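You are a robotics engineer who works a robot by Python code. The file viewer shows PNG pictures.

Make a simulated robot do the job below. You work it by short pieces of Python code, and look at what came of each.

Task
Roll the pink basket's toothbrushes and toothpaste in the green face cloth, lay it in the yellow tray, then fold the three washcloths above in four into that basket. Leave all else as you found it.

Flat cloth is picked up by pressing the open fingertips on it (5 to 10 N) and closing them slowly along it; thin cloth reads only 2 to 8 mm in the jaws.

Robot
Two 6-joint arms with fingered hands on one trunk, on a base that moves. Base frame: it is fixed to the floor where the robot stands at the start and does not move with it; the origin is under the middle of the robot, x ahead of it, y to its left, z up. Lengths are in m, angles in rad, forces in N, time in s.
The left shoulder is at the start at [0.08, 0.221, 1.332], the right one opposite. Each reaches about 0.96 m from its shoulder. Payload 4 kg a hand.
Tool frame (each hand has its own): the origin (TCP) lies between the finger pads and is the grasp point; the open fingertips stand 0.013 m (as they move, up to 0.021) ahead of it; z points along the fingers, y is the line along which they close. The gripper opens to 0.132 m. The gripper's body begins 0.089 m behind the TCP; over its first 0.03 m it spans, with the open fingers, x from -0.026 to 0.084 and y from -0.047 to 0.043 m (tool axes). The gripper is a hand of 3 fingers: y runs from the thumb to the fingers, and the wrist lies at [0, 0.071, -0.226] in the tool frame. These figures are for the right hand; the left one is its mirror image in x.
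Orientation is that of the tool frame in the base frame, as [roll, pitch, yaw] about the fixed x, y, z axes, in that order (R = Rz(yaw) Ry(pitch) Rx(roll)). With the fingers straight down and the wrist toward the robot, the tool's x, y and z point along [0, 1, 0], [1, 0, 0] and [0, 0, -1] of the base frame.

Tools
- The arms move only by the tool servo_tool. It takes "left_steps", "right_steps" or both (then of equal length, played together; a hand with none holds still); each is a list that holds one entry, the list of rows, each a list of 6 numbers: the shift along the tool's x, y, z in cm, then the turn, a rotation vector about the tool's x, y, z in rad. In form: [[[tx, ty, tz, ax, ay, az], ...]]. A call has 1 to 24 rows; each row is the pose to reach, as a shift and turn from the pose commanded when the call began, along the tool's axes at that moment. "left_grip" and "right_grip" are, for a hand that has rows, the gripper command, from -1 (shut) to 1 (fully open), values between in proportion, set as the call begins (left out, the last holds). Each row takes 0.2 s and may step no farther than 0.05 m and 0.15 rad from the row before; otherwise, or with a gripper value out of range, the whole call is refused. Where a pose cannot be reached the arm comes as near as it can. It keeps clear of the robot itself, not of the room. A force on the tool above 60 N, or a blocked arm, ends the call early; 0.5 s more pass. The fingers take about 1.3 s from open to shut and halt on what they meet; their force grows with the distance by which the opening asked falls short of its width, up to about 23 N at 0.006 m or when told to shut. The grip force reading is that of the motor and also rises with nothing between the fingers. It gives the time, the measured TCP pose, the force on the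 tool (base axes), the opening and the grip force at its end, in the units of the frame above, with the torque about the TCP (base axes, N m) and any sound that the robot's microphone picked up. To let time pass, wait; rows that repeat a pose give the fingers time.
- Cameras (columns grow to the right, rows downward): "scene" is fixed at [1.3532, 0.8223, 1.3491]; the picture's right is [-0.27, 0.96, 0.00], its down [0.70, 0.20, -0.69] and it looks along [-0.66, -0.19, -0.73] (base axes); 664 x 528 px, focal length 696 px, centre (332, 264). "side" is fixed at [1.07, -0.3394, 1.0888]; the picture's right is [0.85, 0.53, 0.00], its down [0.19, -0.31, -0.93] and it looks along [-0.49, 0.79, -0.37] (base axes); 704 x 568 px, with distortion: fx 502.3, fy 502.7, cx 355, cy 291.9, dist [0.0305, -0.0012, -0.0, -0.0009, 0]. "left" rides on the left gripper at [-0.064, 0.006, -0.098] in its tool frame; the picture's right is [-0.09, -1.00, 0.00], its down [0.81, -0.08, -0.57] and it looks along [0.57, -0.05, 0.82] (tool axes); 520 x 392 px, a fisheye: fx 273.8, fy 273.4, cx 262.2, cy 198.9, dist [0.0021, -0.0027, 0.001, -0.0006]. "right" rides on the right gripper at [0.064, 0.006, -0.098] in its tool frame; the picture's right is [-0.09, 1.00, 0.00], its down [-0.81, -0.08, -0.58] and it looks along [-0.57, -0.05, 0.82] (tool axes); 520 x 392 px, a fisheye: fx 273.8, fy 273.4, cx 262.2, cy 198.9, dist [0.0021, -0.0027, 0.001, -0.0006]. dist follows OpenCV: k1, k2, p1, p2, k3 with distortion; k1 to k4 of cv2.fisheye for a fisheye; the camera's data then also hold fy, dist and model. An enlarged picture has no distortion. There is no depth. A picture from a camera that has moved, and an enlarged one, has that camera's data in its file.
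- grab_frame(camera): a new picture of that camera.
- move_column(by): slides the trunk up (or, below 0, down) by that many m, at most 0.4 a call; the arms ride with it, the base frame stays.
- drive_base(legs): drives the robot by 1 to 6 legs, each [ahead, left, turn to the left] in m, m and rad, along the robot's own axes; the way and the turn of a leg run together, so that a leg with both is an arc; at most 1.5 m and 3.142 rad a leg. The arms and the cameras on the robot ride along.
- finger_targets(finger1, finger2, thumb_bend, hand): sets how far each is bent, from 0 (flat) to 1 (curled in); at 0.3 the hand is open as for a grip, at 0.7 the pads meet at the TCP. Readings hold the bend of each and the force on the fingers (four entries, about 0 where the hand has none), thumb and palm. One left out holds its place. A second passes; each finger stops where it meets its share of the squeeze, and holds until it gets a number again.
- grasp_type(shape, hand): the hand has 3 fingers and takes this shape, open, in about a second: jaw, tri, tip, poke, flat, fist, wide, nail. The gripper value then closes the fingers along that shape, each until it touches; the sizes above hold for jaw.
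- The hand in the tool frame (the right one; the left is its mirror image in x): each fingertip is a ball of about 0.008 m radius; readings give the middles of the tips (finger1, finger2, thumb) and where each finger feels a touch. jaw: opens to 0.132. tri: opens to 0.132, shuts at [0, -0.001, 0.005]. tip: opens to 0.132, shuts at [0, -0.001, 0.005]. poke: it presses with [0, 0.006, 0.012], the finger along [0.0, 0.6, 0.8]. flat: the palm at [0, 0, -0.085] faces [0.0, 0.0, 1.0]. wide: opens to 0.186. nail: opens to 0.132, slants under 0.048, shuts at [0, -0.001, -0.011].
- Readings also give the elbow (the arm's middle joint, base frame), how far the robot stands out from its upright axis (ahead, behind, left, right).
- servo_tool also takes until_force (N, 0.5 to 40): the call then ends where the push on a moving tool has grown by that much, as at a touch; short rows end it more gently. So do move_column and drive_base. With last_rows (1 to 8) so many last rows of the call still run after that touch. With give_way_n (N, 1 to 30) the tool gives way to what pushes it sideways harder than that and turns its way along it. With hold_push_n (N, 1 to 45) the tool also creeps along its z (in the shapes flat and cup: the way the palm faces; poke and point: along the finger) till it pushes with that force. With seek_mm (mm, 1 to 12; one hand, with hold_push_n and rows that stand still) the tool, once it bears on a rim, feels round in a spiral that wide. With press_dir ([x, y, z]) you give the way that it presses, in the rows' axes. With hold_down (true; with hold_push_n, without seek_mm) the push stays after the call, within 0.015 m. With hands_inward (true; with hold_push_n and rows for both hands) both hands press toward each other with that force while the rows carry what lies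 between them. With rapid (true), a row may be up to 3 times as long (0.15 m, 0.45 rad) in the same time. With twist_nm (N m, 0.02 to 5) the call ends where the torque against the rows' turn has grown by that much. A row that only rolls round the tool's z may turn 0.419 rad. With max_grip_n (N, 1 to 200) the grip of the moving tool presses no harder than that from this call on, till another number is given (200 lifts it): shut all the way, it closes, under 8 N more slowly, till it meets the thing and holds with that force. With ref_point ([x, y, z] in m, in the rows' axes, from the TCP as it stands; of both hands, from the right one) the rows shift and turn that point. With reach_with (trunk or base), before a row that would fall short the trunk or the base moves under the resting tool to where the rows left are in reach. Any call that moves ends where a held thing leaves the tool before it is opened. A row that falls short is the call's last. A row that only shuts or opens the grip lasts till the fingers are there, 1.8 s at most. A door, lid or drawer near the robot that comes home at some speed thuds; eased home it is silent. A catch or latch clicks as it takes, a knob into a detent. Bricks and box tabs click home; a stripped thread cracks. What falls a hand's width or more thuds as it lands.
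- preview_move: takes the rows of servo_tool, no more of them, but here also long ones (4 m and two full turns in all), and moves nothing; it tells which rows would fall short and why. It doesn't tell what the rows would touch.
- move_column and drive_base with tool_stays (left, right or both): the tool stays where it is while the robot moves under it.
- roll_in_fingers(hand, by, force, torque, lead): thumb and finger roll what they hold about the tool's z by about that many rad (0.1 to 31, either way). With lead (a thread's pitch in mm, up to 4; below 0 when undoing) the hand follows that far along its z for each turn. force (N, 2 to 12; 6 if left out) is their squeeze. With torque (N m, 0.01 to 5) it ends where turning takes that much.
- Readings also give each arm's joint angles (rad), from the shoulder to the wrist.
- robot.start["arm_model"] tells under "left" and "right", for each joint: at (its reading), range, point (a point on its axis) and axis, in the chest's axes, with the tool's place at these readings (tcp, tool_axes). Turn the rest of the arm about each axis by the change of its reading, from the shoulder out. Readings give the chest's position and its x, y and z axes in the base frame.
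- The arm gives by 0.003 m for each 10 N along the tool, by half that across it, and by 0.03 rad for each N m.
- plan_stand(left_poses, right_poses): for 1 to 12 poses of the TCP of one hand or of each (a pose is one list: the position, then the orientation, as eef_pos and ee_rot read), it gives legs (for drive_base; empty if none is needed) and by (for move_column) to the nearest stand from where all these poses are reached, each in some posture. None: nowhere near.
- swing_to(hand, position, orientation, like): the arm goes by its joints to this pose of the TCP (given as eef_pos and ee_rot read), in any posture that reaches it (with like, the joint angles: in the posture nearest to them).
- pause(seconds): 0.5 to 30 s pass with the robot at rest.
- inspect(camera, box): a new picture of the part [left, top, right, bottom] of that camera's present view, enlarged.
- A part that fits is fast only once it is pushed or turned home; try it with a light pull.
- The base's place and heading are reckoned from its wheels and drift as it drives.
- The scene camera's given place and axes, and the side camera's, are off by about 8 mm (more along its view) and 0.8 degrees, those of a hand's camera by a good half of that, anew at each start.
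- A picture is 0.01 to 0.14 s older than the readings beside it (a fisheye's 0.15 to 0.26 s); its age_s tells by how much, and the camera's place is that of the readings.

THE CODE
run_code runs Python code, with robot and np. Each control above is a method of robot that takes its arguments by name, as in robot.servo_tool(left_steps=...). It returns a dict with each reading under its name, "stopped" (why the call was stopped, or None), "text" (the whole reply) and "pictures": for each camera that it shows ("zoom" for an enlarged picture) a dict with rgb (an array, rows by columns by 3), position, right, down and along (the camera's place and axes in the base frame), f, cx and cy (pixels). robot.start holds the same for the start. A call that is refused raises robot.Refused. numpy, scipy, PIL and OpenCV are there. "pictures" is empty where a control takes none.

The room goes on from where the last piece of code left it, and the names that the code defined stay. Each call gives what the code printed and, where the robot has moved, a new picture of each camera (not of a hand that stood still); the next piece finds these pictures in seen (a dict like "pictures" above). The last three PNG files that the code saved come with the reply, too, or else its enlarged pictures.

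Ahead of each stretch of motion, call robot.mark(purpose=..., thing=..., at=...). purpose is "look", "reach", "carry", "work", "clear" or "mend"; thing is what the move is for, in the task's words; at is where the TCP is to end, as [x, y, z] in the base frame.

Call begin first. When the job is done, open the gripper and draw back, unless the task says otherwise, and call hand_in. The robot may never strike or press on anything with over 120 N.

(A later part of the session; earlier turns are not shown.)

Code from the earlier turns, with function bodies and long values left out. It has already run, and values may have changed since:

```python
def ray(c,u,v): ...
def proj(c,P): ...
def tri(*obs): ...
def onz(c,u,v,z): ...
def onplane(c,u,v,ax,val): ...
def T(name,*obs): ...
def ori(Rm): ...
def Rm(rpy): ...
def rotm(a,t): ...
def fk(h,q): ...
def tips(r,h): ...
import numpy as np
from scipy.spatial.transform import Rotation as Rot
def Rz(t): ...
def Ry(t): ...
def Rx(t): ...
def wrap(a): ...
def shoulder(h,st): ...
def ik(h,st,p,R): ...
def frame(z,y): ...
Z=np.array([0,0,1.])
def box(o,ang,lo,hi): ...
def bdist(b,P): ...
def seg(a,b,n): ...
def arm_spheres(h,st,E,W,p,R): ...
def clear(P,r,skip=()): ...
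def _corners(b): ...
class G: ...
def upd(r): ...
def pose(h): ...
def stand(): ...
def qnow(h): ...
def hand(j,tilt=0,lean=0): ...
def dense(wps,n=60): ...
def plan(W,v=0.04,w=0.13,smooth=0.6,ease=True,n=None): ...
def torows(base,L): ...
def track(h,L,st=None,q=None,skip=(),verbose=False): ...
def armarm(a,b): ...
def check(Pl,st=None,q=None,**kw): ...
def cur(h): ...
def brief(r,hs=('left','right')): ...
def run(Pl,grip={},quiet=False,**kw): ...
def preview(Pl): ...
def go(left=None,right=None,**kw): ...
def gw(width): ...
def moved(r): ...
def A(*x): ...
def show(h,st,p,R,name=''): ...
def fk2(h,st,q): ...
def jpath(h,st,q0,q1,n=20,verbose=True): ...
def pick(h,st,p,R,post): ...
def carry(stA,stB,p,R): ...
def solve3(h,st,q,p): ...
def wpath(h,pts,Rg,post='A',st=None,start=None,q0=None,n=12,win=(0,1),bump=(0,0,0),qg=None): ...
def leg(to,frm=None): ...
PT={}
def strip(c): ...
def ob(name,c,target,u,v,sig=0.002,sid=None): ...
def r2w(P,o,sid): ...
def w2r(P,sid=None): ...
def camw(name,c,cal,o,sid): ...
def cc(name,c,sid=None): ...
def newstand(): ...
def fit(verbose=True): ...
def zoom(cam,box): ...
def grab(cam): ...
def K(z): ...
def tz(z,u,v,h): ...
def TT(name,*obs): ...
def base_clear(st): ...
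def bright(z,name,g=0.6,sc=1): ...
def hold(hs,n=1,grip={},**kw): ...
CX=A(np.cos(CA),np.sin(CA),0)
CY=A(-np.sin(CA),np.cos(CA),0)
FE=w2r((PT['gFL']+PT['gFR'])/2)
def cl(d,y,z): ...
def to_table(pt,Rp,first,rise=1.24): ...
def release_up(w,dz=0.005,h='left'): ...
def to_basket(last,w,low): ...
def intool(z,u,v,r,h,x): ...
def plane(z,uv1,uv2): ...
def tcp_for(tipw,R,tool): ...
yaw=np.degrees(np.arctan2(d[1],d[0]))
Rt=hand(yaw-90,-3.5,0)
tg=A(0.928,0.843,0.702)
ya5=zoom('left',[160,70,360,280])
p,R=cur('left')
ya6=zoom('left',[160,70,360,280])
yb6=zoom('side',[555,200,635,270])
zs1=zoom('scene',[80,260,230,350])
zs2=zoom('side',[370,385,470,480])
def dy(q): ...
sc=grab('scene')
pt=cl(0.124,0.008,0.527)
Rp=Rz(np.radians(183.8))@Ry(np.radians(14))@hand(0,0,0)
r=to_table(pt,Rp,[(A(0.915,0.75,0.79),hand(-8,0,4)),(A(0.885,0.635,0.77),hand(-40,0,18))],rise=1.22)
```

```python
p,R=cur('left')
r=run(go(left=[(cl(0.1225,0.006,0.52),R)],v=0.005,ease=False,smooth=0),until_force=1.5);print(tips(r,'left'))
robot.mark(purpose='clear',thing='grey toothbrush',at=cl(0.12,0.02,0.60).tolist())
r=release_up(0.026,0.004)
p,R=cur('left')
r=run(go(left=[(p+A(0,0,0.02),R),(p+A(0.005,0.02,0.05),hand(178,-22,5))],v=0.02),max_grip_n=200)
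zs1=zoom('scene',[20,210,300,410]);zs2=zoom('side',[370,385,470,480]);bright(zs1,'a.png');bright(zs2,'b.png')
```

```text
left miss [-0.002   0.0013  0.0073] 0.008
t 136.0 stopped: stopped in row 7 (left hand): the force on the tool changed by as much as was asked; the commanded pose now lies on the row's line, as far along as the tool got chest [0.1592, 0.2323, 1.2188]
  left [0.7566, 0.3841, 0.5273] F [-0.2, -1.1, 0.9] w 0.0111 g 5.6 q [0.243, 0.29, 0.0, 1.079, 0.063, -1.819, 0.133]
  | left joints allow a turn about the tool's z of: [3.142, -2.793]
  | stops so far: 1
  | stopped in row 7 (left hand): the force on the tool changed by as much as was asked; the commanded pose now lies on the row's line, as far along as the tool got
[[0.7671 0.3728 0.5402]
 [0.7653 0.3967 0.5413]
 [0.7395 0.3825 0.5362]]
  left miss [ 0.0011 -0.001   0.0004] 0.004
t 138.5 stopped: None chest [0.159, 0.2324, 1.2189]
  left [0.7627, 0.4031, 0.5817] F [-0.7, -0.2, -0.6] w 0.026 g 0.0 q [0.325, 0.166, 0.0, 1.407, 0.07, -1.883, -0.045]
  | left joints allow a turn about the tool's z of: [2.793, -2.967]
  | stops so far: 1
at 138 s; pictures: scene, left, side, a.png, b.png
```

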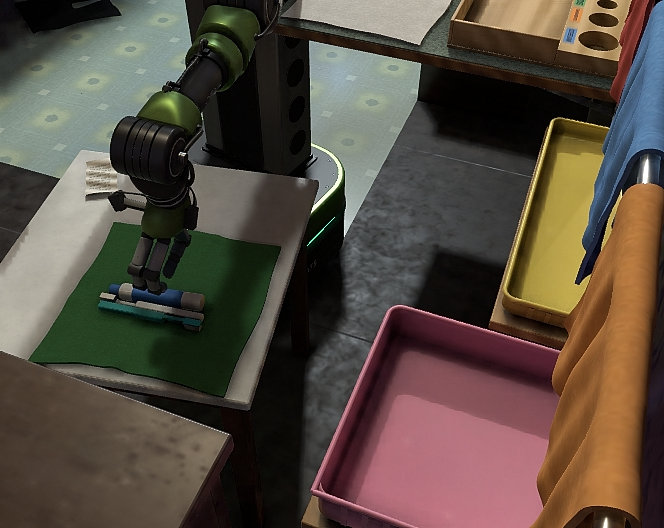

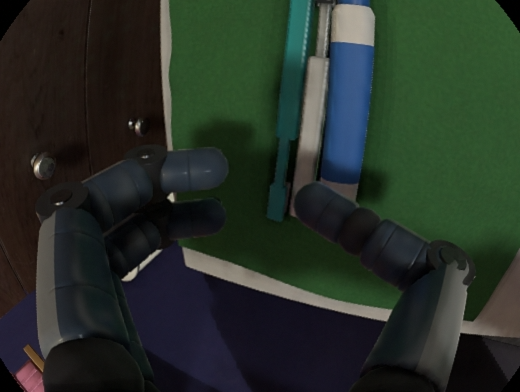

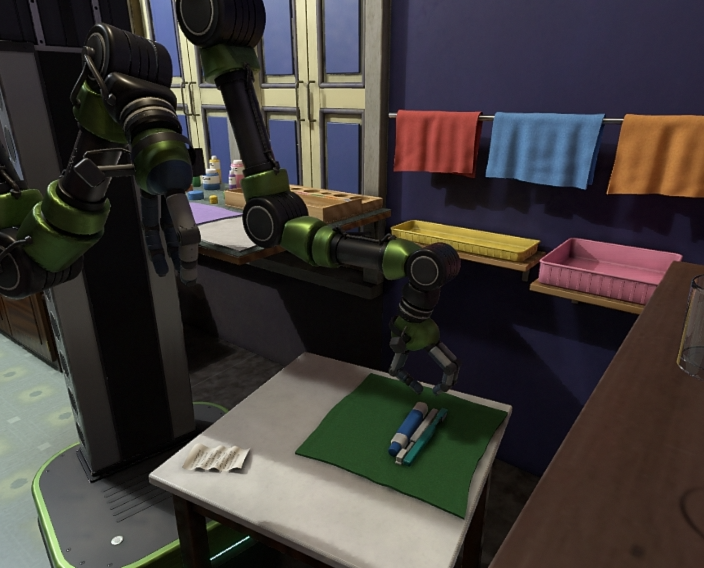

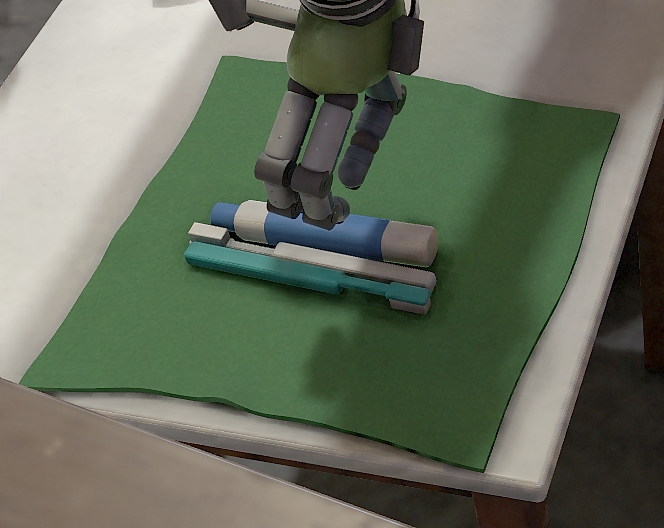

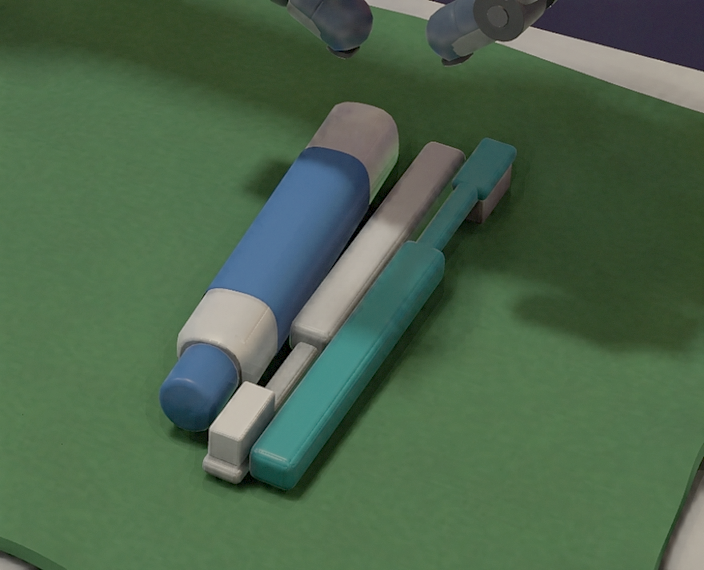

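```python
zs3=zoom('side',[440,395,530,530]);bright(zs3,'a.png')
for u,v in((20,385),(100,391),(150,395),(220,402),(300,424),(370,440),(420,455),(485,468)): print(dy(tz(zs1,u,v,0.504)))
print('table edge');
for u,v in((100,404),(300,447),(535,490)): print(dy(tz(zs1,u,v,0.5)))
print('items')
for u,v,h in((187,257,0.511),(430,298,0.515),(213,215,0.517),(435,245,0.517)): print(dy(tz(zs1,u,v,h)))
for th in(5,8,12):
    ST=(0.168,0.272,np.radians(th),1.16);print(th,base_clear(ST))
    show('left',ST,cl(0.03,0.08,0.515),hand(7,0,0),'L pinch');show('right',ST,cl(0.03,-0.08,0.515),hand(3,0,0),'R pinch')
ST=(0.168,0.272,np.radians(8),1.16)
for zs in(1.16,1.22,1.28):
    st=ST[:3]+(zs,);print('z',zs)
    for d,z,t in((0.12,0.585,0),(0.19,0.52,10),(0.19,0.52,25)):
        show('left',st,cl(d,0.08,z),hand(7,t,0),'L %s'%d);show('right',st,cl(d,-0.08,z),hand(3,t,0),'R')
```

```text
[-0.0027 -0.1487  0.504 ]
[ 0.0037 -0.0982  0.504 ]
[ 0.0075 -0.0667  0.504 ]
[ 0.0118 -0.0224  0.504 ]
[0.0071 0.0319 0.504 ]
[0.0053 0.0777 0.504 ]
[0.0016 0.1108 0.504 ]
[0.0012 0.1517 0.504 ]
table edge
[-0.0029 -0.0961  0.5   ]
[-0.006   0.0366  0.5   ]
[-0.0046  0.1842  0.5   ]
items
[ 0.1099 -0.0882  0.511 ]
[0.1086 0.0809 0.515 ]
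[ 0.1431 -0.0834  0.517 ]
[0.1498 0.0701 0.517 ]
5 (0.017, 0.044)
L pinch d=0.691 
    [-0.1687  0.5429  0.      0.7864 -0.2163 -0.6516 -2.812 ] 0.19 0.084 table
R pinch d=0.710 
    [-0.3463  0.6677  0.      0.5652 -0.4287 -0.6139 -2.4865] 0.52 0.084 table
    [-0.3463  0.6677  0.      0.5652  2.7129  0.6139  0.6551] 0.15 0.084 table
8 (0.017, 0.048)
L pinch d=0.701 
    [-0.2243  0.6031  0.      0.682  -0.2331 -0.6092 -2.79  ] 0.21 0.084 table
R pinch d=0.700 
    [-0.2933  0.5946  0.      0.6971 -0.3966 -0.6675 -2.5267] 0.48 0.084 table
    [-0.2933  0.5946  0.      0.6971  2.745   0.6675  0.6149] 0.12 0.084 table
12 (0.017, 0.054)
L pinch d=0.714 
    [-0.2966  0.7113  0.      0.4837 -0.2713 -0.5225 -2.7439] 0.26 0.084 table
R pinch d=0.687 
    [-0.2209  0.5172  0.      0.8298 -0.3695 -0.7179 -2.5628] 0.44 0.084 table
    [-0.2209  0.5172  0.      0.8298  2.7721  0.7179  0.5788] 0.09 0.084 table
z 1.16
L 0.12 d=0.588 
    [-0.2529  0.2472  0.      1.4468 -0.1777 -1.0155 -2.8656] 0.14 -0.013 desk
R d=0.591 
    [-0.361   0.2591  0.      1.4302 -0.3248 -1.0639 -2.6269] 0.38 0.154 table
    [-0.361   0.2591  0.      1.4302  2.8168  1.0639  0.5147] 0.05 0.154 table
L 0.19 d=0.566 
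    [-0.3112 -0.028   0.      1.5499 -0.3515 -0.7006 -2.6765] 0.33 -0.056 desk
    [-0.3112 -0.028   0.      1.5499  2.79    0.7006  0.4651] 0.07 -0.056 desk
R d=0.575 
    [-0.4815  0.0112  0.      1.5066 -0.5977 -0.8242 -2.3192] 0.68 0.087 table
    [-0.4815  0.0112  0.      1.5066  2.5439  0.8242  0.8224] 0.32 0.087 table
L 0.19 d=0.565 
    [-0.357  -0.1364  0.      1.5557 -0.8097 -0.4303 -2.2318] 0.77 -0.057 desk
    [-0.357  -0.1364  0.      1.5557  2.3319  0.4303  0.9098] 0.53 -0.057 desk
R d=0.577 
    [-0.5617 -0.0806  0.      1.5003 -1.0588 -0.6798 -1.8871] 1.0 0.078 table
    [-0.5617 -0.0806  0.      1.5003  2.0828  0.6798  1.2545] 0.78 0.078 table
z 1.22
L 0.12 d=0.626 
    [-0.2529  0.2606  0.      1.2531 -0.2034 -0.8385 -2.823 ] 0.18 0.039 desk
R d=0.629 
    [-0.361   0.2735  0.      1.2349 -0.3661 -0.8936 -2.5532] 0.45 0.154 table
    [-0.361   0.2735  0.      1.2349  2.7755  0.8936  0.5884] 0.09 0.154 table
L 0.19 d=0.613 
    [-0.3112  0.014   0.      1.3231 -0.4544 -0.5303 -2.551 ] 0.45 0.006 desk
    [-0.3112  0.014   0.      1.3231  2.6872  0.5303  0.5906] 0.18 0.006 desk
R d=0.621 
    [-0.4815  0.0548  0.      1.2758 -0.7212 -0.6758 -2.1509] 0.85 0.087 table
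    [-0.4815  0.0548  0.      1.2758  2.4204  0.6758  0.9906] 0.44 0.087 table
L 0.19 d=0.615 
    [-0.357  -0.0776  0.      1.3111 -1.2075 -0.3291 -1.8049] 1.0 -0.012 desk
    [-0.357  -0.0776  0.      1.3111  1.9341  0.3291  1.3367] 0.93 -0.012 desk
R d=0.626 
    [-0.5617 -0.0202  0.      1.2499 -1.2941 -0.6062 -1.594 ] 1.0 0.078 table
    [-0.5617 -0.0202  0.      1.2499  1.8475  0.6062  1.5476] 1.0 0.078 table
z 1.28
L 0.12 d=0.666 
    [-0.2529  0.3141  0.      0.9953 -0.2544 -0.6394 -2.7543] 0.25 0.108 desk
R d=0.669 
    [-0.361   0.3291  0.      0.973  -0.4458 -0.7037 -2.4396] 0.56 0.154 table
    [-0.361   0.3291  0.      0.973   2.6958  0.7037  0.702 ] 0.17 0.154 table
L 0.19 d=0.662 
    [-0.3112  0.098   0.      1.0291 -0.6979 -0.3527 -2.283 ] 0.72 0.066 desk
    [-0.3112  0.098   0.      1.0291  2.4436  0.3527  0.8586] 0.42 0.066 desk
R d=0.670 
    [-0.4815  0.144   0.      0.9699 -0.9569 -0.5297 -1.8662] 0.94 0.087 table
    [-0.4815  0.144   0.      0.9699  2.1847  0.5297  1.2754] 0.68 0.087 table
L 0.19 d=0.667 
    [-0.357   0.0263  0.      0.9913 -1.8619 -0.3208 -1.1171] 0.96 0.036 desk
    [-0.357   0.0263  0.      0.9913  1.2797  0.3208  2.0245] 0.96 0.036 desk
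R d=0.677 
    [-0.5617  0.0913  0.      0.9118 -1.631  -0.5812 -1.1893] 0.88 0.078 table
    [-0.5617  0.0913  0.      0.9118  1.5106  0.5812  1.9523] 0.88 0.078 table
at 138 s; pictures: a.png
```

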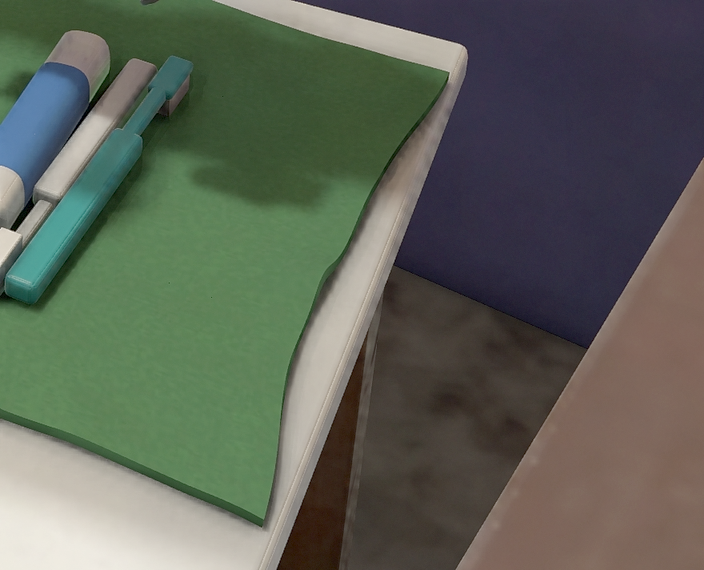

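```python
ST=(0.166,0.272,np.radians(8),stand()[3]);st=stand();p,R=cur('left')
for t in np.linspace(0,1,5):
    s2=tuple(np.array(st)*(1-t)+np.array(ST)*t);q=pick('left',s2,p,R,'A');_,_,E,W=fk2('left',s2,q);a=arm_spheres('left',s2,E,W,p,R)
    pr,Rr,E2,W2=fk2('right',s2,qnow('right'));b=arm_spheres('right',s2,E2,W2,pr,Rr)
    print(base_clear(s2),q,clear(*a),clear(*b),armarm(a,b))
```

```text
(0.01, 0.034) [ 0.3256  0.1649  0.      1.4007  0.0706 -1.885  -0.0534] (np.float64(0.06697060752974715), 'desk') (np.float64(0.24827267987633295), 'rack') 0.2687514639035571
(0.012, 0.043) [ 0.1588  0.2236  0.      1.3232  0.0879 -1.8618  0.0018] (np.float64(0.07053705894920873), 'desk') (np.float64(0.26479382687259134), 'rack') 0.2555723319089805
(0.015, 0.054) [ 0.0022  0.2923  0.      1.2277  0.1012 -1.831   0.0449] (np.float64(0.077284722617284), 'desk') (np.float64(0.28860843216014725), 'desk') 0.23413730587963855
(0.018, 0.05) [-0.1447  0.3709  0.      1.1122  0.1111 -1.7908  0.0761] (np.float64(0.0876991209178084), 'desk') (np.float64(0.26310157348178453), 'desk') 0.18541310773483477
(0.018, 0.048) [-0.283   0.4611  0.      0.972   0.1179 -1.738   0.0963] (np.float64(0.10288367195788126), 'desk') (np.float64(0.2372496028108228), 'desk') 0.13671810362368964
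at 138 s; pictures: none, as the robot has not moved
```

```python
robot.mark(purpose='reach',thing='far edge of the green face cloth',at=cl(0.03,0.08,0.56).tolist())
r=moved(robot.drive_base(legs=[leg(ST[:3])],tool_stays='left'));newstand()
if not r['stopped']:
    r=upd(robot.grasp_type(shape='jaw',hand='left'));print(r['left_fingertips'])
    pl,Rl=cl(0.035,0.08,0.60),hand(6.5,0,0);pr,Rr=cl(0.035,-0.08,0.60),hand(3,0,0)
    p0=cur('right')[0]
    Pl=go(left=wpath('left',[A(0.80,0.46,0.60),pl],Rl),right=wpath('right',[A(0.70,0.22,0.76),A(0.80,0.26,0.64),pr],Rr),n=24)
    res=check(Pl);preview(Pl)
```

```text
t 142.6 stopped: None chest [0.169, 0.2728, 1.2194]
  left [0.7624, 0.4047, 0.581] F [0.5, 0.1, 0.8] w 0.026 g 0.1 q [-0.284, 0.45, 0.0, 0.997, 0.113, -1.745, 0.106]
  right [0.6384, 0.2814, 0.895] F [-0.3, 0.3, -0.1] w 0.0493 g 0.1 q [-0.524, 0.199, 0.0, 2.32, -0.419, -1.801, -2.801]
  | stops so far: 1
[0.1681, 0.2699, 0.14]
[[-0.0121, 0.0722, 0.0057], [0.0119, 0.0727, 0.0063], [0.0001, -0.0717, 0.0052]]
left 24 rows {'ok': np.True_, 'clear': (0.047, 'desk', 5), 'margin': 0.157, 'jump': 0.15, 'q': array([-0.226 ,  0.5344,  0.    ,  0.8789, -0.1918, -0.733 , -2.8448])}
right 24 rows {'ok': np.True_, 'clear': (0.148, 'counter', 23), 'margin': 0.209, 'jump': 0.11, 'q': array([-0.2961,  0.5281,  0.    ,  0.8895, -0.3476, -0.786 , -2.5913])}
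 arm-arm 0.036
preview: every row is in reach
left fingertips at the last pose, as now bent (base frame): [[0.766, 0.466, 0.594], [0.77, 0.442, 0.594], [0.912, 0.471, 0.595]]
right fingertips at the last pose, as now bent (base frame): [[0.817, 0.287, 0.596], [0.816, 0.311, 0.596], [0.883, 0.303, 0.597]]
at 144 s; pictures: scene, right, left, side
```

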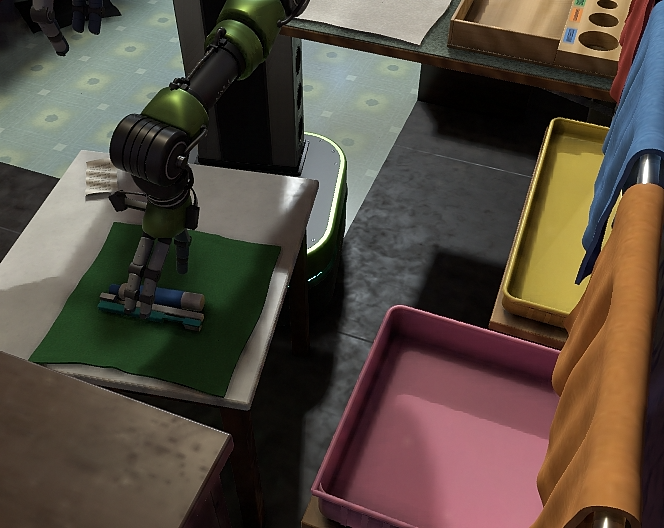

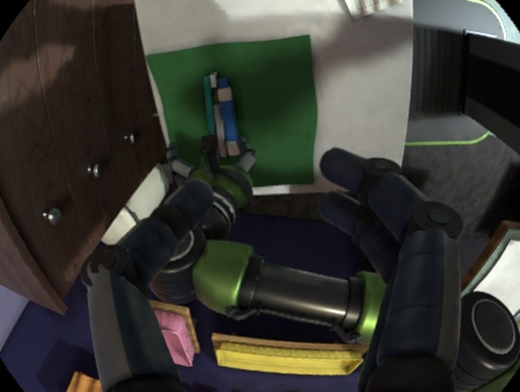

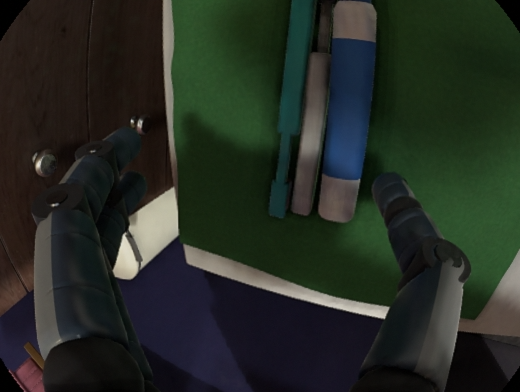

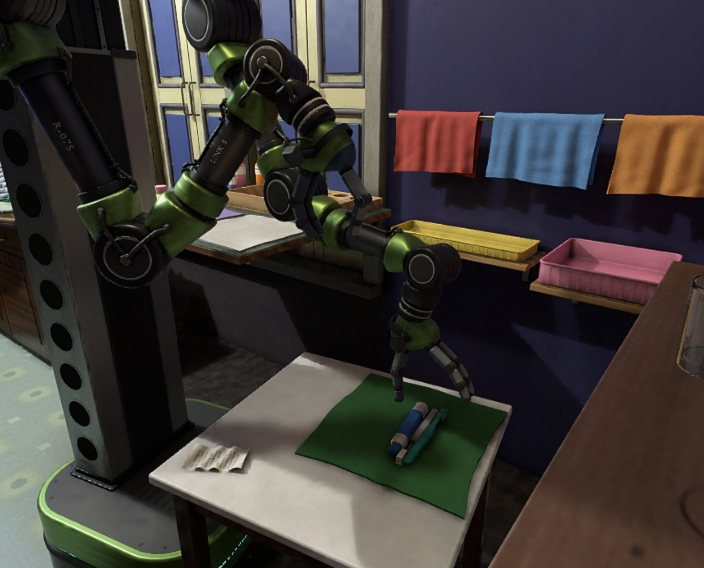

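```python
def steps(Pl):
    m=[0,0]
    for h,L in Pl.items():
        L=[cur(h)]+L
        for a,b in zip(L[:-1],L[1:]): m=[max(m[0],np.linalg.norm(a[0]-b[0])),max(m[1],Rot.from_matrix(a[1].T@b[1]).magnitude())]
    return m
def runa(Pl,**kw):
    m=steps(Pl)
    if m[0]>0.048 or m[1]>0.143: kw['rapid']=True
    return run(Pl,**kw)
print(steps(Pl),min(min((p+R@A(0,y,0.013))[2] for y in(-.07,.07)) for p,R in Pl['left']))
r=runa(Pl,grip={'left':gw(0.038),'right':gw(0.038)},max_grip_n=200)
if not r['stopped']: r=moved(robot.move_column(by=-0.06))
za1=zoom('scene',[20,290,280,420]);za2=zoom('side',[400,380,540,530]);bright(za1,'a.png');bright(za2,'b.png')
```

```text
[np.float64(0.02208499577918693), 0.14013630510187625] 0.5358216012677207
  left miss [-0.001  -0.0006  0.0005] 0.008
  right miss [-0.0011 -0.0011  0.0002] 0.008
t 149.5 stopped: None chest [0.1699, 0.272, 1.2199]
  left [0.84, 0.4619, 0.6005] F [-0.3, -0.5, -1.3] w 0.0385 g 0.1 q [-0.223, 0.527, 0.0, 0.901, -0.194, -0.745, -2.843]
  right [0.8505, 0.3017, 0.6002] F [0.7, -0.4, 0.4] w 0.0368 g 0.0 q [-0.3, 0.524, 0.0, 0.906, -0.353, -0.798, -2.59]
  | left joints allow a turn about the tool's z of: [0.0, -1.047]
  | right joints allow a turn about the tool's z of: [0.873, -0.175]
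  | stops so far: 1
t 150.9 stopped: None chest [0.1685, 0.2715, 1.1588]
  left [0.8403, 0.4626, 0.541] F [-0.3, 1.0, -0.3] w 0.0385 g 0.0 q [-0.223, 0.529, 0.0, 0.899, -0.194, -0.744, -2.841]
  right [0.8504, 0.3012, 0.5417] F [0.0, 0.2, 0.0] w 0.0368 g 0.0 q [-0.3, 0.522, 0.0, 0.911, -0.353, -0.801, -2.59]
  | stops so far: 1
[0.1682, 0.2698, 0.14]
at 151 s; pictures: scene, right, left, side, a.png, b.png
```

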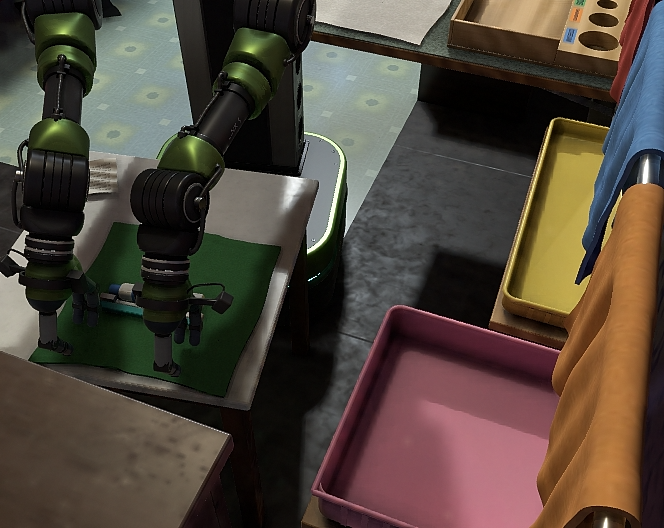

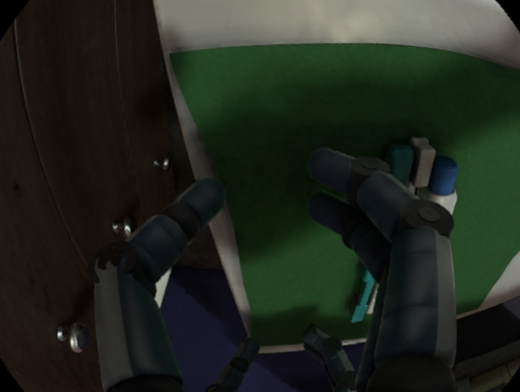

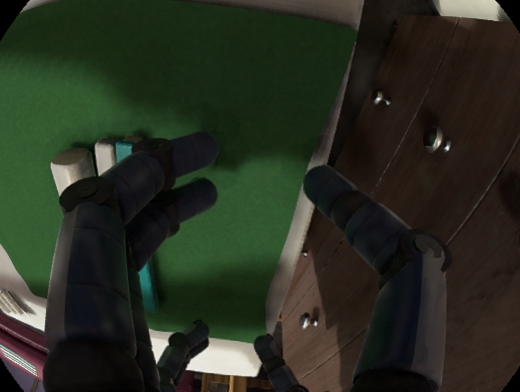

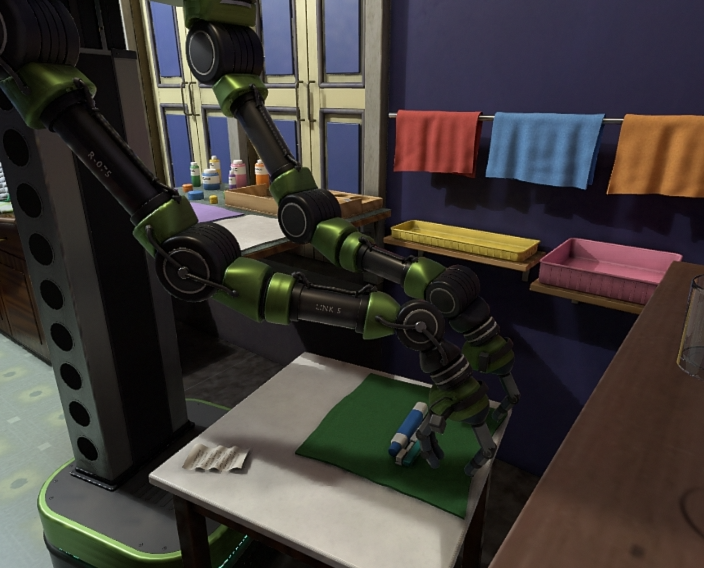

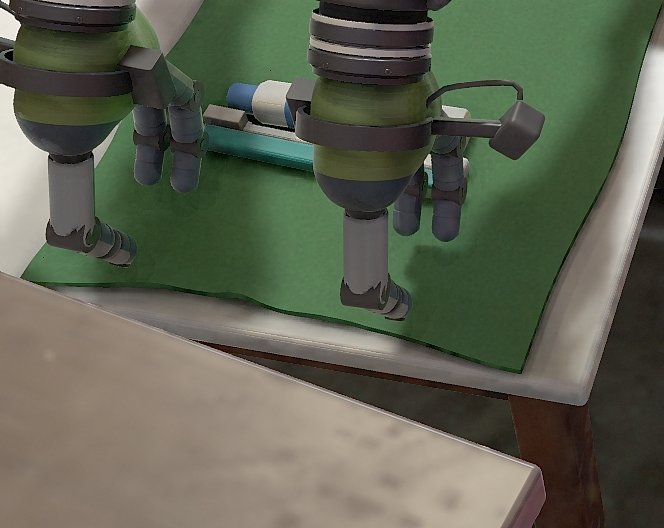

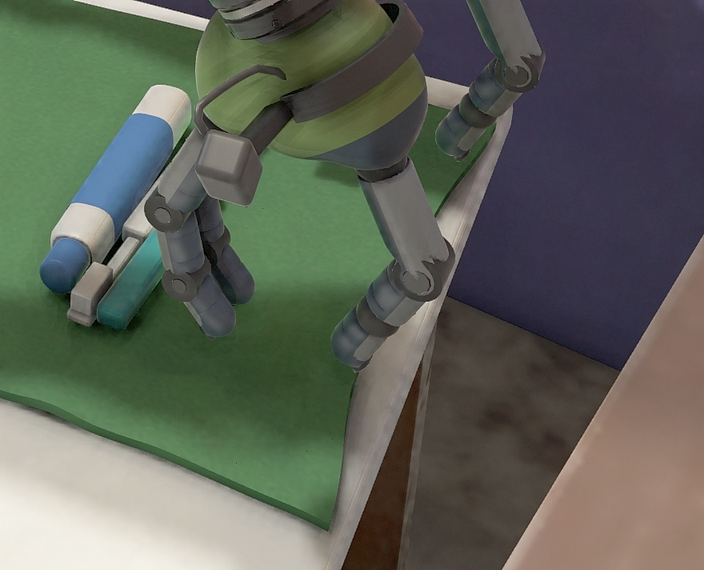

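```python
r4=G.r;tl,tr=tips(r4,'left'),tips(r4,'right')
for t,uv in zip(tr,((150,168),(185,176),(120,249))): ob('scene',za1,t,*uv,0.0015)
for t,uv in zip(tl,((446,226),(406,220),(395,302))): ob('scene',za1,t,*uv,0.0015)
for t,uv in zip(tr,((217,317),(238,285),(353,349))): ob('side',za2,t,*uv,0.0015)
ob('side',za2,tl[2],455,138,0.0015)
lc=grab('left');rc=grab('right')
ob('right',rc,'gFR2',170,54,0.001);ob('scene',za1,'gFR2',22,277,0.001);ob('side',za2,'gFR2',329,526,0.001)
ob('left',lc,'gFL2',357,34,0.001);ob('scene',za1,'gFL2',523,371,0.001)
for t,uv in zip(tr,((325,165),(323,207),(206,197))): ob('right',rc,t,*uv,0.0015)
ob('right',rc,tl[2],251,346,0.002);ob('left',lc,tr[2],264,343,0.002)
fit()
FE=w2r((PT['gFL']+PT['gFR'])/2);FE[2]=0;print(FE)
print('right edge',[dy(tz(rc,u,v,0.504)) for u,v in((195,130),(208,165),(230,220))],'thumb',dy(tr[2]))
print('left edge',[dy(tz(lc,u,v,0.504)) for u,v in((335,90),(315,150),(300,200))],'thumb',dy(tl[2]))
print('table',[dy(tz(rc,u,v,0.498)) for u,v in((180,130),(195,180))],[dy(tz(lc,u,v,0.498)) for u,v in((345,90),(326,160))])
```

```text
scene [-0.0062  0.0041  0.0011  0.0043 -0.0026 -0.0003]
side [-0.0121  0.0061 -0.0019  0.0012 -0.0022  0.0025]
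left [ 0.0008 -0.0011 -0.0039 -0.0101 -0.0003 -0.0149]
right [ 0.0059 -0.001  -0.0025  0.0033 -0.0037 -0.0032]
off {0: [0.0, 0.0, 0.0], 1: [-0.0012, 0.0012, -0.0008], 2: [-0.0013, 0.0044, -0.0048], 3: [-0.0019, 0.0052, -0.0078]}
err mm [3.3 1.2 0.2 1.1 2.2 0.6 1.1 0.6 0.4 0.4 0.4 0.4 0.3 0.1 0.7 1.7 1.7 0.7 0.7 0.  0.  0.3 0.3 4.1 4.3 0.5 0.1 0.4 0.3 0.8 0.2 1.3 1.6 0.8 1.9 0.9 1.9 1.4 0.6
 3.3 1.  1.1 1.5 2.3 1.2 1.5 0.5 0.9 1.  1.5 0.6 2.4 2.4 0.4 1.  0.8 0.3 0.3 0.4 0.4 0.1 0.1 0.  0.  0.3 1.  1.3 4.6 1.4 1.3 0.8 1.3 0.9 0.3 0.9 0.8 0.1 2.1
 1.1 0.2 0.5 0.3 0.6 0.6 1.5 1.1 0.6 1.1 1.3]
[0.8826 0.3867 0.    ]
right edge [array([ 0.0019, -0.1064,  0.504 ]), array([ 0.0048, -0.0842,  0.504 ]), array([ 0.0105, -0.0426,  0.504 ])] thumb [ 0.0097 -0.084   0.5379]
left edge [array([0.0063, 0.1188, 0.504 ]), array([0.0085, 0.0833, 0.504 ]), array([0.0091, 0.0486, 0.504 ])] thumb [0.0096 0.0802 0.536 ]
table [array([-0.0087, -0.1057,  0.498 ]), array([-0.0075, -0.0718,  0.498 ])] [array([-0.0008,  0.1191,  0.498 ]), array([-0.0013,  0.0756,  0.498 ])]
at 151 s; pictures: none, as the robot has not moved
```

```python
G.cmd={};pl,Rl=cur('left');pr,Rr=cur('right')
pl=pl-CX*0.003
robot.mark(purpose='reach',thing='far edge of the green face cloth',at=[pl[0],pl[1],0.516])
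def setz(p,z): q=np.array(p,float);q[2]=z;return q
r=run(go(left=[(setz(pl,0.521),Rl)],right=[(setz(pr,0.521),Rr)],v=0.007))
r=hold(['left','right'],6,hold_push_n=7.0);print(r['left_finger forces'],r['right_finger forces'],tips(r,'left'),tips(r,'right'))
r=hold(['left','right'],8,grip={'left':-1,'right':-1},hold_push_n=7.0,max_grip_n=7.5);print(r['left_finger forces'],r['right_finger forces'],r['left_fingertips'],r['right_fingertips'])
za1=zoom('scene',[20,290,280,420]);za2=zoom('side',[400,380,540,530]);bright(za1,'a.png');bright(za2,'b.png')
```

```text
left miss [-0.001  -0.0004 -0.001 ] 0.0
  right miss [-0.0007  0.0011 -0.0012] 0.001
t 152.2 stopped: None chest [0.1687, 0.2715, 1.1588]
  left [0.8363, 0.462, 0.52] F [-0.5, 0.0, 0.0] w 0.0385 g 0.0 q [-0.223, 0.543, 0.0, 0.813, -0.211, -0.675, -2.819]
  right [0.8497, 0.3023, 0.5198] F [0.4, 0.2, 0.8] w 0.0368 g 0.1 q [-0.302, 0.546, 0.0, 0.805, -0.382, -0.726, -2.546]
  | left joints allow a turn about the tool's z of: [0.0, -0.873]
  | right joints allow a turn about the tool's z of: [0.698, -0.175]
  | stops so far: 1
  left miss [ 0.0014 -0.0016 -0.0044] 0.004
  right miss [-0.0004  0.0016 -0.0047] 0.002
t 154.0 stopped: None chest [0.1673, 0.2722, 1.1587]
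  left [0.8387, 0.4608, 0.5166] F [-1.8, 1.6, 7.3] w 0.0378 g 0.0 q [-0.223, 0.559, 0.0, 0.77, -0.215, -0.649, -2.812]
  right [0.85, 0.3028, 0.5163] F [-2.3, 0.5, 7.7] w 0.0387 g 0.0 q [-0.3, 0.567, 0.0, 0.756, -0.389, -0.7, -2.536]
  | left joints allow a turn about the tool's z of: [0.0, -0.698]
  | right joints allow a turn about the tool's z of: [0.524, -0.175]
  | stops so far: 1
[0.1, 0.1, 0.0, 0.1, 0.0, 0.1] [0.1, 0.1, 0.1, 0.0, 0.0, 0.1] [[0.8102 0.4691 0.5121]
 [0.8132 0.446  0.5114]
 [0.8661 0.4642 0.5116]] [[0.8239 0.2904 0.5113]
 [0.8226 0.3133 0.5113]
 [0.8781 0.3039 0.5125]]
  left miss [ 0.0001  0.0006 -0.0002] 0.003
  right miss [ 0.0004 -0.0008  0.0012] 0.003
t 156.2 stopped: None chest [0.1668, 0.272, 1.1587]
  left [0.8388, 0.4614, 0.5164] F [-3.6, -1.2, 8.4] w 0.0 g 4.4 q [-0.223, 0.559, 0.0, 0.771, -0.216, -0.649, -2.812]
  right [0.8504, 0.302, 0.5175] F [-3.0, 0.6, 8.5] w 0.0 g 4.3 q [-0.3, 0.565, 0.0, 0.759, -0.391, -0.7, -2.534]
  | left joints allow a turn about the tool's z of: [0.0, -0.698]
  | right joints allow a turn about the tool's z of: [0.524, -0.175]
  | stops so far: 1
[0.0, 0.0, 0.0, 0.0, 0.1, 0.1] [0.0, 0.0, 0.0, 0.0, 0.0, 0.0] [[-0.0118, 0.0109, 0.0059], [0.0113, 0.0081, 0.0068], [-0.0005, -0.0082, 0.0051]] [[0.0124, 0.0102, 0.006], [-0.011, 0.0084, 0.0062], [0.0003, -0.0103, 0.0049]]
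at 156 s; pictures: scene, right, left, side, a.png, b.png
```

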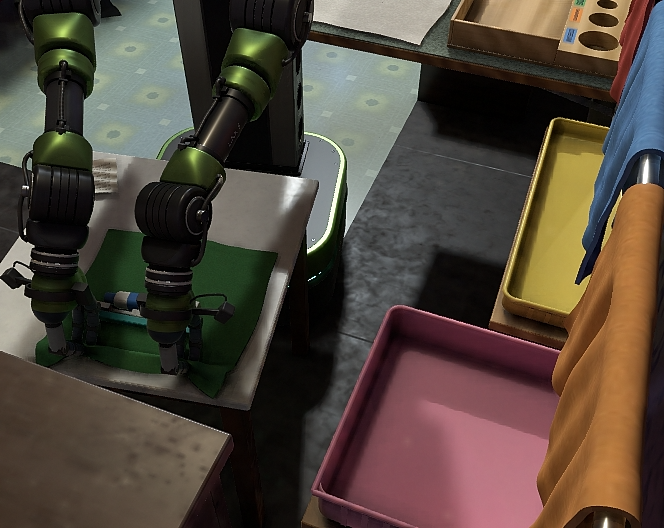

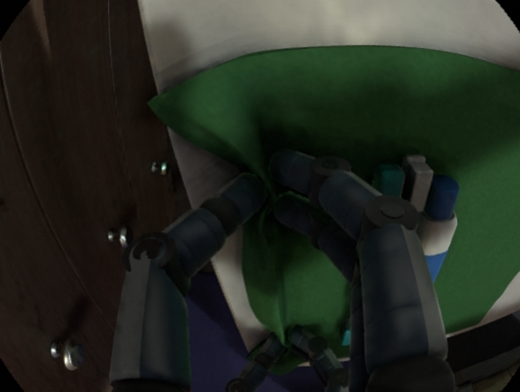

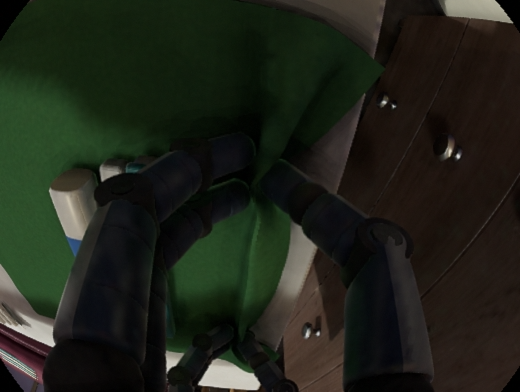

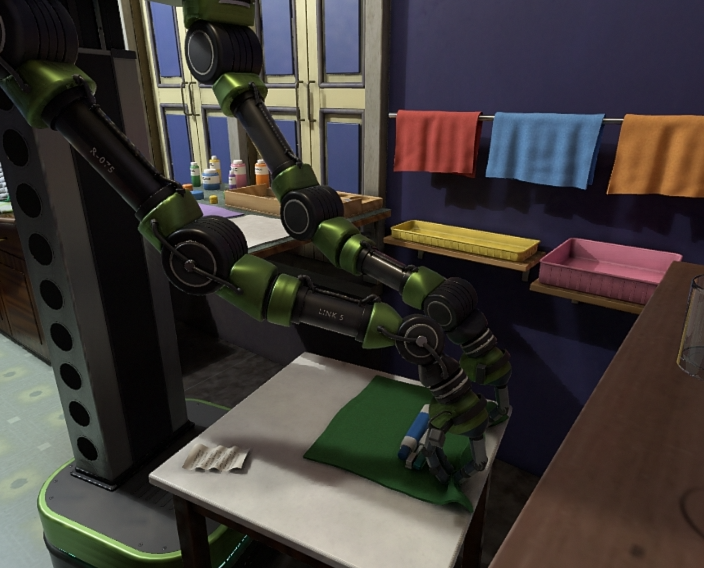

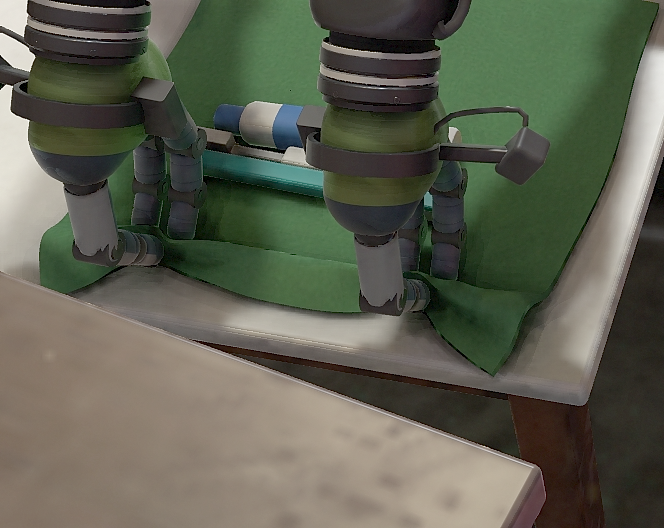

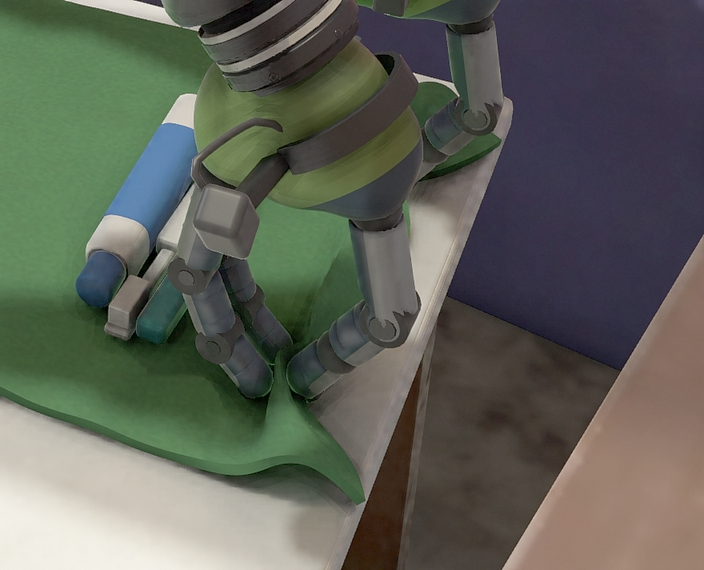

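```python
G.cmd={};pl,Rl=cur('left');pr,Rr=cur('right');yl,yr=dy(pl)[1],dy(pr)[1];print(dy(pl),dy(pr))
def both(pts,**kw):
    return go(left=[(cl(d,yl,z),Rz(np.radians(6.5))@Ry(-np.radians(t))@hand(0)) for d,z,t in pts],right=[(cl(d,yr,z),Rz(np.radians(3))@Ry(-np.radians(t))@hand(0)) for d,z,t in pts],**kw)
robot.mark(purpose='work',thing='roll the green face cloth over the toothbrushes and toothpaste',at=cl(0.175,0,0.525).tolist())
Pl=both([(0.040,0.53,0),(0.052,0.553,0),(0.075,0.57,0)],v=0.009);Pl={h:[cur(h)]+L for h,L in Pl.items()};check(Pl)
r=run(Pl,grip={'left':-1,'right':-1},max_grip_n=200)
za1=zoom('scene',[20,250,280,420]);za2=zoom('side',[380,370,540,530]);bright(za1,'a.png');bright(za2,'b.png')
```

```text
[0.0388 0.0774 0.5164] [ 0.0378 -0.0824  0.5175]
left 11 rows {'ok': np.True_, 'clear': (0.037, 'desk', 10), 'margin': 0.129, 'jump': 0.06, 'q': array([-0.2377,  0.3882,  0.    ,  1.2029, -0.1717, -0.91  , -2.8729])}
right 11 rows {'ok': np.True_, 'clear': (0.086, 'table', 0), 'margin': 0.367, 'jump': 0.05, 'q': array([-0.3206,  0.3893,  0.    ,  1.2011, -0.3178, -0.9574, -2.6348])}
 arm-arm 0.035
  left miss [-0.0012  0.0009 -0.0041] 0.008
  right miss [ 0.0004  0.0002 -0.0052] 0.009
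t 158.8 stopped: None chest [0.1691, 0.2725, 1.159]
  left [0.8015, 0.4599, 0.5659] F [0.8, -1.0, 0.0] w 0.0 g 23.1 q [-0.236, 0.379, 0.0, 1.21, -0.176, -0.908, -2.876]
  right [0.8137, 0.2997, 0.5648] F [0.1, 1.9, 0.3] w 0.0011 g 23.1 q [-0.325, 0.391, 0.0, 1.19, -0.316, -0.953, -2.639]
  | left joints allow a turn about the tool's z of: [0.0, -1.745]
  | right joints allow a turn about the tool's z of: [1.571, -0.175]
  | stops so far: 1
at 159 s; pictures: scene, right, left, side, a.png, b.png
```

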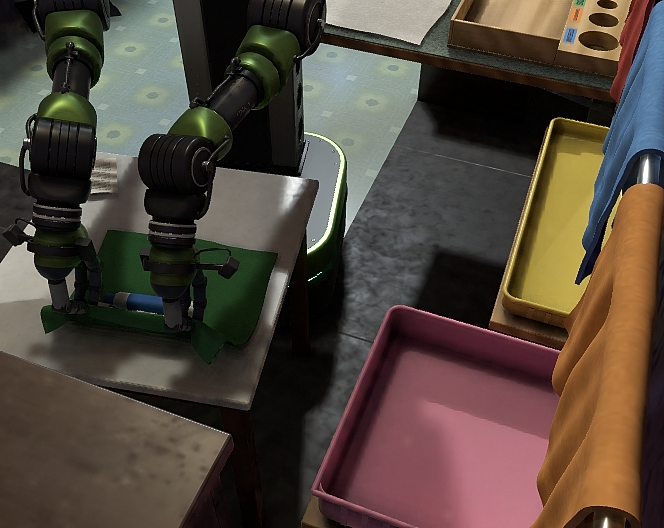

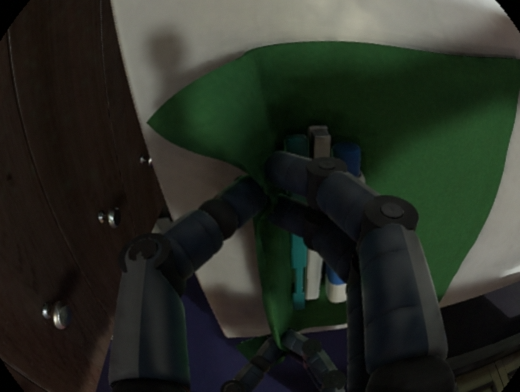

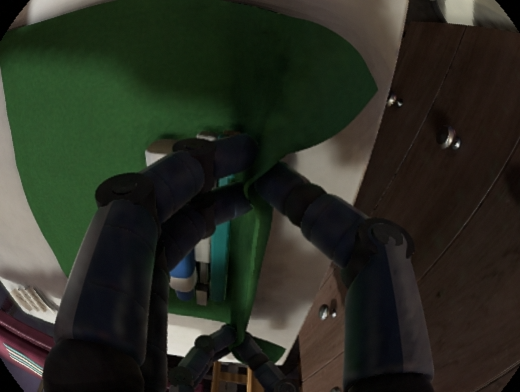

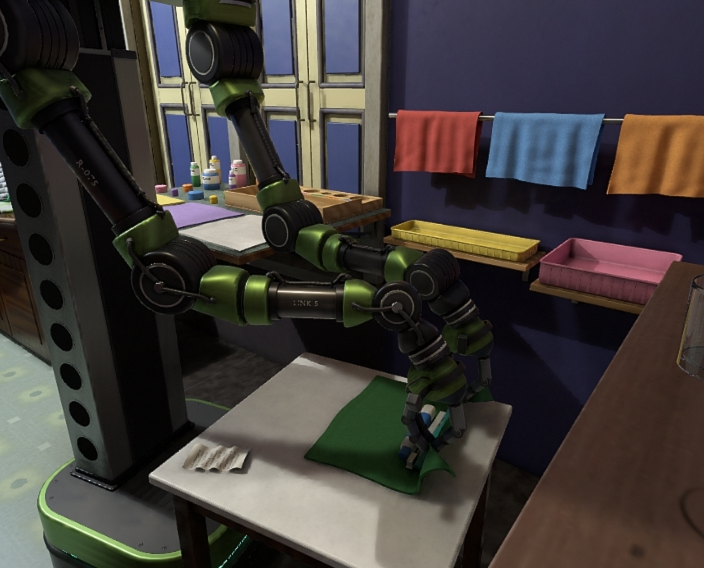

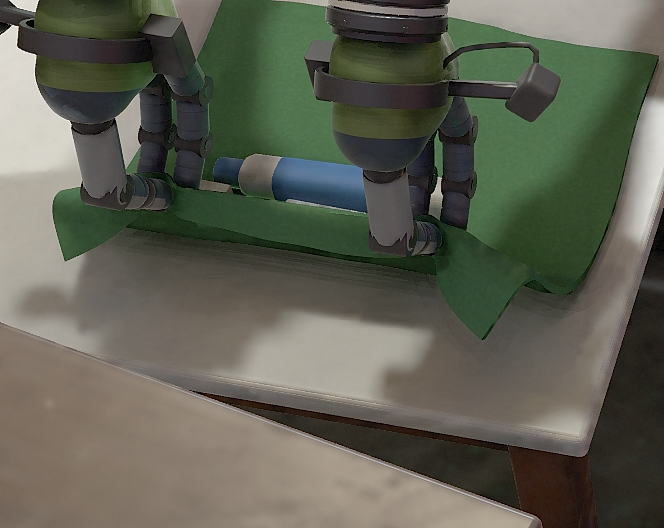

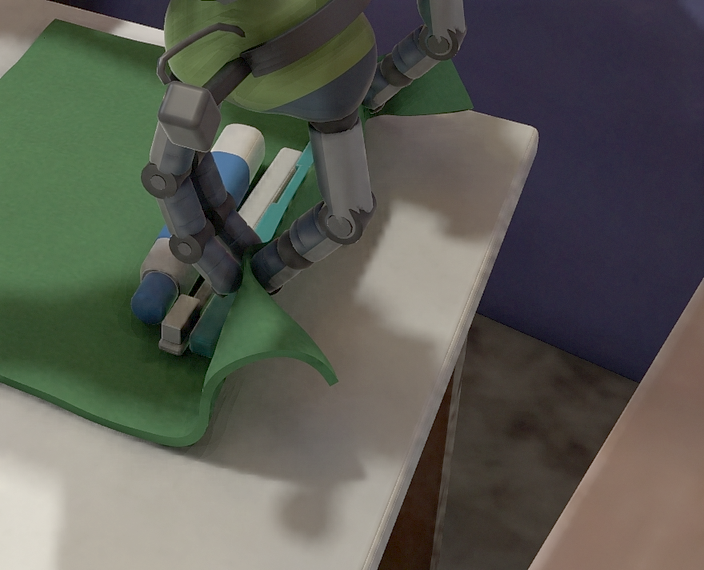

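```python
r=moved(robot.move_column(by=0.10,tool_stays='both'))
Pl=both([(0.10,0.582,3),(0.135,0.58,10),(0.16,0.562,16)],v=0.01);res=check(Pl)
if all(res[h]['ok'] for h in res) and not r['stopped']: r=run(Pl)
za1=zoom('scene',[20,220,290,400]);za2=zoom('side',[340,370,500,520]);bright(za1,'a.png');bright(za2,'b.png')
```

```text
t 161.4 stopped: None chest [0.1693, 0.2726, 1.2572]
  left [0.8015, 0.4602, 0.5655] F [0.7, -2.1, -0.1] w 0.0 g 22.8 q [-0.236, 0.482, 0.0, 0.747, -0.264, -0.555, -2.761]
  right [0.8141, 0.2998, 0.565] F [-0.1, 1.8, -0.1] w 0.0011 g 22.8 q [-0.325, 0.499, 0.0, 0.716, -0.456, -0.611, -2.443]
  | stops so far: 1
[0.1682, 0.2698, 0.14]
left 12 rows {'ok': np.True_, 'clear': (0.045, 'desk', 11), 'margin': 0.237, 'jump': 0.09, 'q': array([-0.31  ,  0.0475,  0.    ,  1.2604, -0.6099, -0.4171, -2.4119])}
right 12 rows {'ok': np.True_, 'clear': (0.127, 'table', 11), 'margin': 0.551, 'jump': 0.1, 'q': array([-0.4671,  0.0834,  0.    ,  1.2175, -0.8956, -0.5942, -2.006 ])}
 arm-arm 0.032
  left miss [-0.0007 -0.0018  0.    ] 0.004
  right miss [-0.0035 -0.0009 -0.0002] 0.003
t 164.3 stopped: None chest [0.1678, 0.2718, 1.2582]
  left [0.7171, 0.4515, 0.562] F [0.3, -1.3, 0.3] w 0.0 g 23.0 q [-0.305, 0.052, 0.0, 1.26, -0.592, -0.422, -2.429]
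  right [0.7249, 0.293, 0.5618] F [0.0, 0.4, 0.1] w 0.0012 g 23.3 q [-0.469, 0.086, 0.0, 1.216, -0.89, -0.592, -2.009]
  | left joints allow a turn about the tool's z of: [0.0, -5.76]
  | right joints allow a turn about the tool's z of: [5.585, -0.349]
  | stops so far: 1
at 164 s; pictures: scene, right, left, side, a.png, b.png
```

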